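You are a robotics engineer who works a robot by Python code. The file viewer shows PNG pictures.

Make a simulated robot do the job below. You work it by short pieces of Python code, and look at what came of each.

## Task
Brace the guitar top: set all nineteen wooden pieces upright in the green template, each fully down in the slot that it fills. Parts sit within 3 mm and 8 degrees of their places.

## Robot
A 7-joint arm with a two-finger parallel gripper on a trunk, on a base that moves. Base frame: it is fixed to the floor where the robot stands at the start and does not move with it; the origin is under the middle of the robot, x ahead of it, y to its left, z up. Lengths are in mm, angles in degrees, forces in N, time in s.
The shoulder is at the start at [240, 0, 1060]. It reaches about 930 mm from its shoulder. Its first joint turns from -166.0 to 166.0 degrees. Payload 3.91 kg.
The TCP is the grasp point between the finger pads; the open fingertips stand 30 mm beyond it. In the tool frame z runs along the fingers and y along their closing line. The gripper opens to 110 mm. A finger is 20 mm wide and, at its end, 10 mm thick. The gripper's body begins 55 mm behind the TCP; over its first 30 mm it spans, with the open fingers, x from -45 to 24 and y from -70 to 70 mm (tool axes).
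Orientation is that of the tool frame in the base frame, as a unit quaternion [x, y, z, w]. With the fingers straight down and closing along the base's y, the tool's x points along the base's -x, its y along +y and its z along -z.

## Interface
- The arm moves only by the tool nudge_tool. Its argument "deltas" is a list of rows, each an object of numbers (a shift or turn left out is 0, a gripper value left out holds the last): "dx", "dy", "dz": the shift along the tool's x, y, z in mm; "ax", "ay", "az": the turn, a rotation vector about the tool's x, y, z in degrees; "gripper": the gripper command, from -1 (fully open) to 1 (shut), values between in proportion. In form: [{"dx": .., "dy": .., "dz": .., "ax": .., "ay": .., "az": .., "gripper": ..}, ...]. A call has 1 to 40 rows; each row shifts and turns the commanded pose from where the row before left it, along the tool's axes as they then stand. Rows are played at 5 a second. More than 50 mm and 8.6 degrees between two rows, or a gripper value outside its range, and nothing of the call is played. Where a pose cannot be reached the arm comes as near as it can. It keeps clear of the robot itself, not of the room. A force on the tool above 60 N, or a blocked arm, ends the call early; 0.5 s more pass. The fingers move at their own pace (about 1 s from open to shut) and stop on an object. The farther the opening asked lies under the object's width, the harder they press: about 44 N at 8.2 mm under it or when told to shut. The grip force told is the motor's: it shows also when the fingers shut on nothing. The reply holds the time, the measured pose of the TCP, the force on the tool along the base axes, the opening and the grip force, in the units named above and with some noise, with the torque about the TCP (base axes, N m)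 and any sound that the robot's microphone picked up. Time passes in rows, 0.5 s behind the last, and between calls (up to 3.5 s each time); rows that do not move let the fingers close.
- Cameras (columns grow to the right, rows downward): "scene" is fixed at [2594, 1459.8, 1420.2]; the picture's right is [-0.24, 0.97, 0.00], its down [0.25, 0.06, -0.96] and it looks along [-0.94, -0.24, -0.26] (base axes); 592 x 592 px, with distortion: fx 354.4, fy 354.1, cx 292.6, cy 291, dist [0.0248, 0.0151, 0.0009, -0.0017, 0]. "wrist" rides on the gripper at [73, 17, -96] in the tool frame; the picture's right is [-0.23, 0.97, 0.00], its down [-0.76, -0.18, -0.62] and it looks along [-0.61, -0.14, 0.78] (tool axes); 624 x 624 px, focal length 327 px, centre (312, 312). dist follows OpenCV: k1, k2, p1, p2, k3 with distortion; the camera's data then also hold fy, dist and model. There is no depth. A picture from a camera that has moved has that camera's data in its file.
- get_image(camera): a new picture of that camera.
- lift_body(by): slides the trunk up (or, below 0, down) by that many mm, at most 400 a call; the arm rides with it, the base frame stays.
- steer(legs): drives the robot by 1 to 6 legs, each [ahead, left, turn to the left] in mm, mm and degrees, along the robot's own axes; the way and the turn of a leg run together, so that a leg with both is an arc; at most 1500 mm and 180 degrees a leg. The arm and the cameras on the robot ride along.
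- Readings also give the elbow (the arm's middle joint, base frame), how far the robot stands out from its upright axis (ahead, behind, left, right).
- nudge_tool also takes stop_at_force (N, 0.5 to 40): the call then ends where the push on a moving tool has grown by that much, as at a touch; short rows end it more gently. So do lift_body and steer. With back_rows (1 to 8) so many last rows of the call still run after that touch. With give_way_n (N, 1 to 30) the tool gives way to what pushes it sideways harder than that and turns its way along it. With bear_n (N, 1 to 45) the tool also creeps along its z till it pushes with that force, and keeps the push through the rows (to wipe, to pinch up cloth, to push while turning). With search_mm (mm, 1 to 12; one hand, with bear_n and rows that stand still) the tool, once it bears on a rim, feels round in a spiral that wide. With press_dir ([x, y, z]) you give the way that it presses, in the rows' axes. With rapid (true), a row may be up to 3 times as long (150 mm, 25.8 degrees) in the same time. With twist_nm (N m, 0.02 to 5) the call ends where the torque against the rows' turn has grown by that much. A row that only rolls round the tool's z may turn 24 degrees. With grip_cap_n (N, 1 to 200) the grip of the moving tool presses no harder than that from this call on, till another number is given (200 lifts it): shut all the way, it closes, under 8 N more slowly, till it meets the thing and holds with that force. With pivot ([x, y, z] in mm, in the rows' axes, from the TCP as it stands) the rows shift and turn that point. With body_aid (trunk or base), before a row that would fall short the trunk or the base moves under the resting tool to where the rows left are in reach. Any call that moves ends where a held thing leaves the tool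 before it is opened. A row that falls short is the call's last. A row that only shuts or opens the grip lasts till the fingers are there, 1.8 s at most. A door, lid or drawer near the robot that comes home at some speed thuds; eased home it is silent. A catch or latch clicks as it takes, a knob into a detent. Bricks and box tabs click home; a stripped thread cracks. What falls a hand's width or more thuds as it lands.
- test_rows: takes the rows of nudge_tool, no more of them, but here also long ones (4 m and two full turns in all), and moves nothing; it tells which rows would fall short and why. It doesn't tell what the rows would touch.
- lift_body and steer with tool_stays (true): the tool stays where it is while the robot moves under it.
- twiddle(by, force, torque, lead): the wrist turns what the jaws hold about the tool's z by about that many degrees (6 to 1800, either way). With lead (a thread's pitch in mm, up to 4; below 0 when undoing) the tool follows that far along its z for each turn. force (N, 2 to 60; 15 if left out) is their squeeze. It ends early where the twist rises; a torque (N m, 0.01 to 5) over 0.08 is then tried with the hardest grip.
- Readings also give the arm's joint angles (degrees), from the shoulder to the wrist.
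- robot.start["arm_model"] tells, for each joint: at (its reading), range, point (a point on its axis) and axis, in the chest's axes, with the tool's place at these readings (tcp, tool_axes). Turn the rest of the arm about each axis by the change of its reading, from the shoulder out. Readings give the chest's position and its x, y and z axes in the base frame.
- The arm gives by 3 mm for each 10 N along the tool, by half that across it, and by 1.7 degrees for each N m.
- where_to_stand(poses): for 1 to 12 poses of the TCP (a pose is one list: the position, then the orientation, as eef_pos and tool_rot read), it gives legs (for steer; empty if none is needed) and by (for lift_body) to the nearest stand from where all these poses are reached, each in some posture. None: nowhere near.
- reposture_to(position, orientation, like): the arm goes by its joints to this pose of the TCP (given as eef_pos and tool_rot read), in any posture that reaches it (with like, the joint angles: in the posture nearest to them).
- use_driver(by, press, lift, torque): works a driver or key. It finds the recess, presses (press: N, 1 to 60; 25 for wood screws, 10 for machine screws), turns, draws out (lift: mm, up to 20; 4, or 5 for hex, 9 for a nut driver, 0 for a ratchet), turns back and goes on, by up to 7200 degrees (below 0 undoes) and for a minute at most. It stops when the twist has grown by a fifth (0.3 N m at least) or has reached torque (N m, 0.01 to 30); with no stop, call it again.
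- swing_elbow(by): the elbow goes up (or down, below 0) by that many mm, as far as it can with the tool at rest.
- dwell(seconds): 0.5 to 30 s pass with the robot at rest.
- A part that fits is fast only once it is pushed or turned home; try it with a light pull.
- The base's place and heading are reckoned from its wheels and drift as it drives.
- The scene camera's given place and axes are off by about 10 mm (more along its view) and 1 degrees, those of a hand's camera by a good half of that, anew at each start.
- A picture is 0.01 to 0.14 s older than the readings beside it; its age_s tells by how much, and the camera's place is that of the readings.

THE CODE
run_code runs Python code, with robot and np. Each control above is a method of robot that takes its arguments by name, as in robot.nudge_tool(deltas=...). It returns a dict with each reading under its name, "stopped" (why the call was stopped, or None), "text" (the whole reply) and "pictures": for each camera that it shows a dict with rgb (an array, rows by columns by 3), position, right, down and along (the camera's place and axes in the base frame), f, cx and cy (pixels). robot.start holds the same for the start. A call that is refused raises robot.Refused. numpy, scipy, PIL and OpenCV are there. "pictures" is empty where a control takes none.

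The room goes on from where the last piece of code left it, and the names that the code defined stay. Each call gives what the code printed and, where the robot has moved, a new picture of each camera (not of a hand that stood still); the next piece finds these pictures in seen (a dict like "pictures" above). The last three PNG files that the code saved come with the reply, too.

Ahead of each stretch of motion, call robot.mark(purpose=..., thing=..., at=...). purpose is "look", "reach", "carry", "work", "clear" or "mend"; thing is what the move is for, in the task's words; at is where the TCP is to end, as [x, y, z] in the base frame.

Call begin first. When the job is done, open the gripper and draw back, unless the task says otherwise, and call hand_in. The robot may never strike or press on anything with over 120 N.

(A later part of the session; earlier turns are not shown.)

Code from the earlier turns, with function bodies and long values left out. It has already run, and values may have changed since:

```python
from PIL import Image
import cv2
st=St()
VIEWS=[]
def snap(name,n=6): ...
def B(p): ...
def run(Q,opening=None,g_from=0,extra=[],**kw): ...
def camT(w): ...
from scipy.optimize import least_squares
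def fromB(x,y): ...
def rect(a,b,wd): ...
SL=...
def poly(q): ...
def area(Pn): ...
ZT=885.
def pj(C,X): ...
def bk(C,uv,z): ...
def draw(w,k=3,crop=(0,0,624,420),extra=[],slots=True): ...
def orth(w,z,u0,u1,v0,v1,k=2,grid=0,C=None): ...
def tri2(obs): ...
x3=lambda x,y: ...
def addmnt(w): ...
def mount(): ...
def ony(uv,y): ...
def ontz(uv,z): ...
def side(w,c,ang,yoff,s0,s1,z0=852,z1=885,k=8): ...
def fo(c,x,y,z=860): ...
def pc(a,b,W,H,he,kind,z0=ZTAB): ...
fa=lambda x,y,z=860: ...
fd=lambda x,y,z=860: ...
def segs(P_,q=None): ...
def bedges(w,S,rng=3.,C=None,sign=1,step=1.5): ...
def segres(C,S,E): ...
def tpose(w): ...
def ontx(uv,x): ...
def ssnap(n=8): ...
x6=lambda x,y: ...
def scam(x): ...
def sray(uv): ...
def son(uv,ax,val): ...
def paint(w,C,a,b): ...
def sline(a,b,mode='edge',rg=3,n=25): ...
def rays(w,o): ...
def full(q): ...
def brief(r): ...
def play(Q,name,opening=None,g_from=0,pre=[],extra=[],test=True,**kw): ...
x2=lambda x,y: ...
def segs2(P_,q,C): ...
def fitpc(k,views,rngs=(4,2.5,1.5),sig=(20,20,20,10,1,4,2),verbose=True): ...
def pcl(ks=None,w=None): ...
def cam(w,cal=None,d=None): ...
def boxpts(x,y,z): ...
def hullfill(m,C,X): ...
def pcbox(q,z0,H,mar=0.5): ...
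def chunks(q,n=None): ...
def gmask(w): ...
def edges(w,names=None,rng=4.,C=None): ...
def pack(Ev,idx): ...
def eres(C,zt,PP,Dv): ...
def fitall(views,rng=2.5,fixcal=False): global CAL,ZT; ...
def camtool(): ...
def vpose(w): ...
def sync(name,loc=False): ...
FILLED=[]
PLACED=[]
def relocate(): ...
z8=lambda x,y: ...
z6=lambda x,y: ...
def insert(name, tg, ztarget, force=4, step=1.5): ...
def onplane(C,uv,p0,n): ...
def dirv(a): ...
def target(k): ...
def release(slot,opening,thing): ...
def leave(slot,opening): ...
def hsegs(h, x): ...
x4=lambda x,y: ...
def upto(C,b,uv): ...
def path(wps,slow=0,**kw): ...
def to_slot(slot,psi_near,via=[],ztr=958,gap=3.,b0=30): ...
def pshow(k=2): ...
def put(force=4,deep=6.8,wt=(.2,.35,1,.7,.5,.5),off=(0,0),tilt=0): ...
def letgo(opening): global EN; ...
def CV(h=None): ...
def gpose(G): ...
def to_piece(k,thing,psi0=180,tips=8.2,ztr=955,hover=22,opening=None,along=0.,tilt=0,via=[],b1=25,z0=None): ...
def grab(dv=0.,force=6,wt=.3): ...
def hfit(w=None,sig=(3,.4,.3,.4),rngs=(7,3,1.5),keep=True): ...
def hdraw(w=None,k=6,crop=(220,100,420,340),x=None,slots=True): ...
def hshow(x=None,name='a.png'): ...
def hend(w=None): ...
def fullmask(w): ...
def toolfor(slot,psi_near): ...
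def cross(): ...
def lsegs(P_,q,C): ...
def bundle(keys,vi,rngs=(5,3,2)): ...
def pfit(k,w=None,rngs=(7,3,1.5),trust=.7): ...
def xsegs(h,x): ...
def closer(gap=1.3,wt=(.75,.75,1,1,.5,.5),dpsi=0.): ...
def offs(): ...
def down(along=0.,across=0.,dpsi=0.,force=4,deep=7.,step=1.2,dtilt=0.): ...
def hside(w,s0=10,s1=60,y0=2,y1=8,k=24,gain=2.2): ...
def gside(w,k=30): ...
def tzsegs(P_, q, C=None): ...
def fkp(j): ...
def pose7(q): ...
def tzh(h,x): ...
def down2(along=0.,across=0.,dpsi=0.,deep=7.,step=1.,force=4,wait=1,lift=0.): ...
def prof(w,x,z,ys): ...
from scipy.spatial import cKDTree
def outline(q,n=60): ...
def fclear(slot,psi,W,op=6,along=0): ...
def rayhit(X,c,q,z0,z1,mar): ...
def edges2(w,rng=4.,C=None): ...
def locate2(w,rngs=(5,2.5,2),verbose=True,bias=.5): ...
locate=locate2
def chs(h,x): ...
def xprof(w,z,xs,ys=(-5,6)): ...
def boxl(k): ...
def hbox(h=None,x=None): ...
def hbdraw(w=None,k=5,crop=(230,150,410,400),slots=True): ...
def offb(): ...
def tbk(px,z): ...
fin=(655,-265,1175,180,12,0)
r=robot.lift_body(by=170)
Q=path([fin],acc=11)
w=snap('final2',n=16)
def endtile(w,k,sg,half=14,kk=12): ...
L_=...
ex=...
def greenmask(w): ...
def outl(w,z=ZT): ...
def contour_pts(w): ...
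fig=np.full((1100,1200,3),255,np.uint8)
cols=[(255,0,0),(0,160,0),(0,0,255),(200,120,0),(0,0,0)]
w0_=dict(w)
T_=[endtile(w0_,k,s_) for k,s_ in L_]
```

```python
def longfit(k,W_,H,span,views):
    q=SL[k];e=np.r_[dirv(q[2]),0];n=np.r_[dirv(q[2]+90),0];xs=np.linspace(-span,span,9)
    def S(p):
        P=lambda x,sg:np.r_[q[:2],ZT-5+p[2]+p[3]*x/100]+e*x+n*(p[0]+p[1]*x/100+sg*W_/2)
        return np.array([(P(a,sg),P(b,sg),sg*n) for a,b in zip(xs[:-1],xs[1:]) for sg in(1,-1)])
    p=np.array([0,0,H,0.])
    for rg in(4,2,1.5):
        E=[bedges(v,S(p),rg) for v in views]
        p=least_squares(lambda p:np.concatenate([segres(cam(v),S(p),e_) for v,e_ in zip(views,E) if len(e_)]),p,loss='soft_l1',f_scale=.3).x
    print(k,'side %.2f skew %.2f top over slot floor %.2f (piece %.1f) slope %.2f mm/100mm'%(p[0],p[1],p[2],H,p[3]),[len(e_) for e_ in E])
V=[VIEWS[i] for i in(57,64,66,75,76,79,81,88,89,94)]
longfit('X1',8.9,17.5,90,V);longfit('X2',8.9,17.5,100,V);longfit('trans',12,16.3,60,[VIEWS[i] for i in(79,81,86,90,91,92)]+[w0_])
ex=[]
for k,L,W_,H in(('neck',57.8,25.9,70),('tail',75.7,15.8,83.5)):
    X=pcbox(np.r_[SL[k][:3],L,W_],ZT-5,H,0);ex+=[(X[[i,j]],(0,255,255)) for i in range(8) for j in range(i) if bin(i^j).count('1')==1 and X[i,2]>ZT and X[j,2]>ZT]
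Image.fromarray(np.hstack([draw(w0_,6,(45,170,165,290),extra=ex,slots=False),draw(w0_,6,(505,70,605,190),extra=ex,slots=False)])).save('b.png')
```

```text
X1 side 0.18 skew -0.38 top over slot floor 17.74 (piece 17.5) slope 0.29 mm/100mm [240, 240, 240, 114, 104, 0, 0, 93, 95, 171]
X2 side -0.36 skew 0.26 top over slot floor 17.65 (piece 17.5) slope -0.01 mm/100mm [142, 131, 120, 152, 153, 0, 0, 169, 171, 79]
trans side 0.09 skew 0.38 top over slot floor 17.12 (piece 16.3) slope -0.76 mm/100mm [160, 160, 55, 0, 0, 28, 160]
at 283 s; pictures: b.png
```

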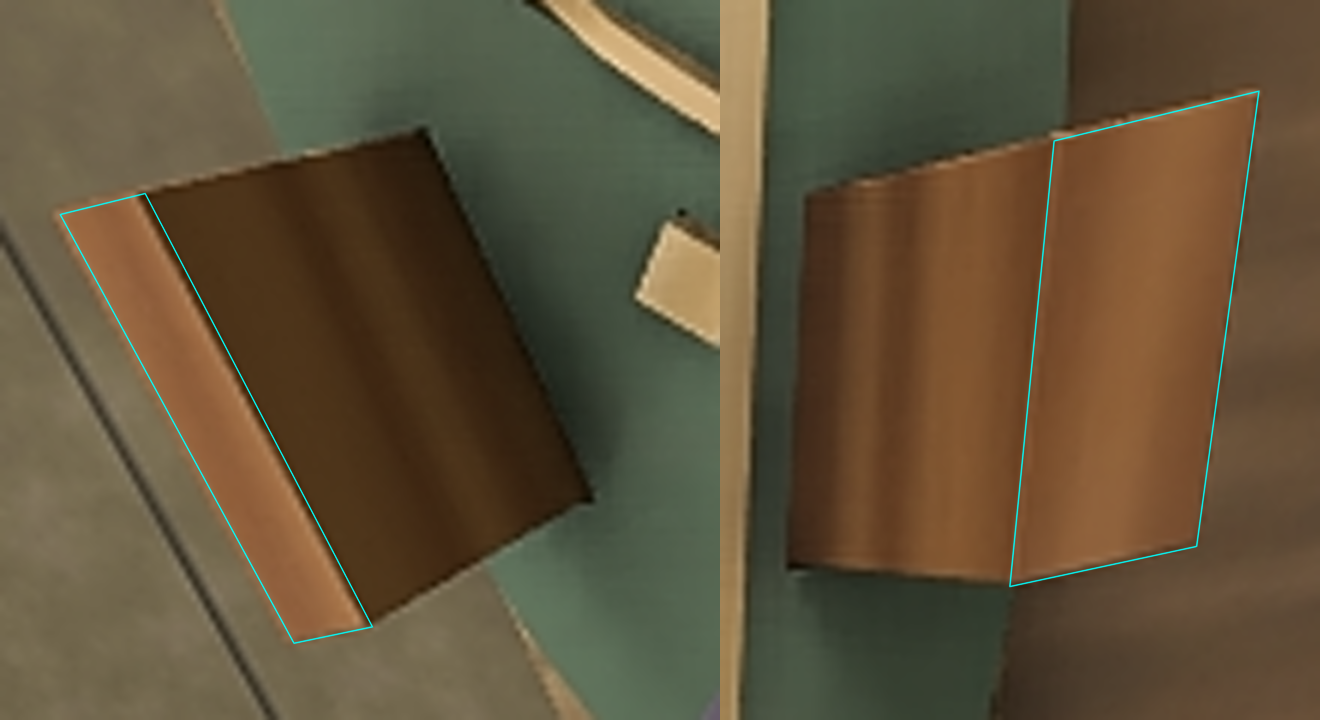

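Request:
hand_in()

```text
Handed in.
```

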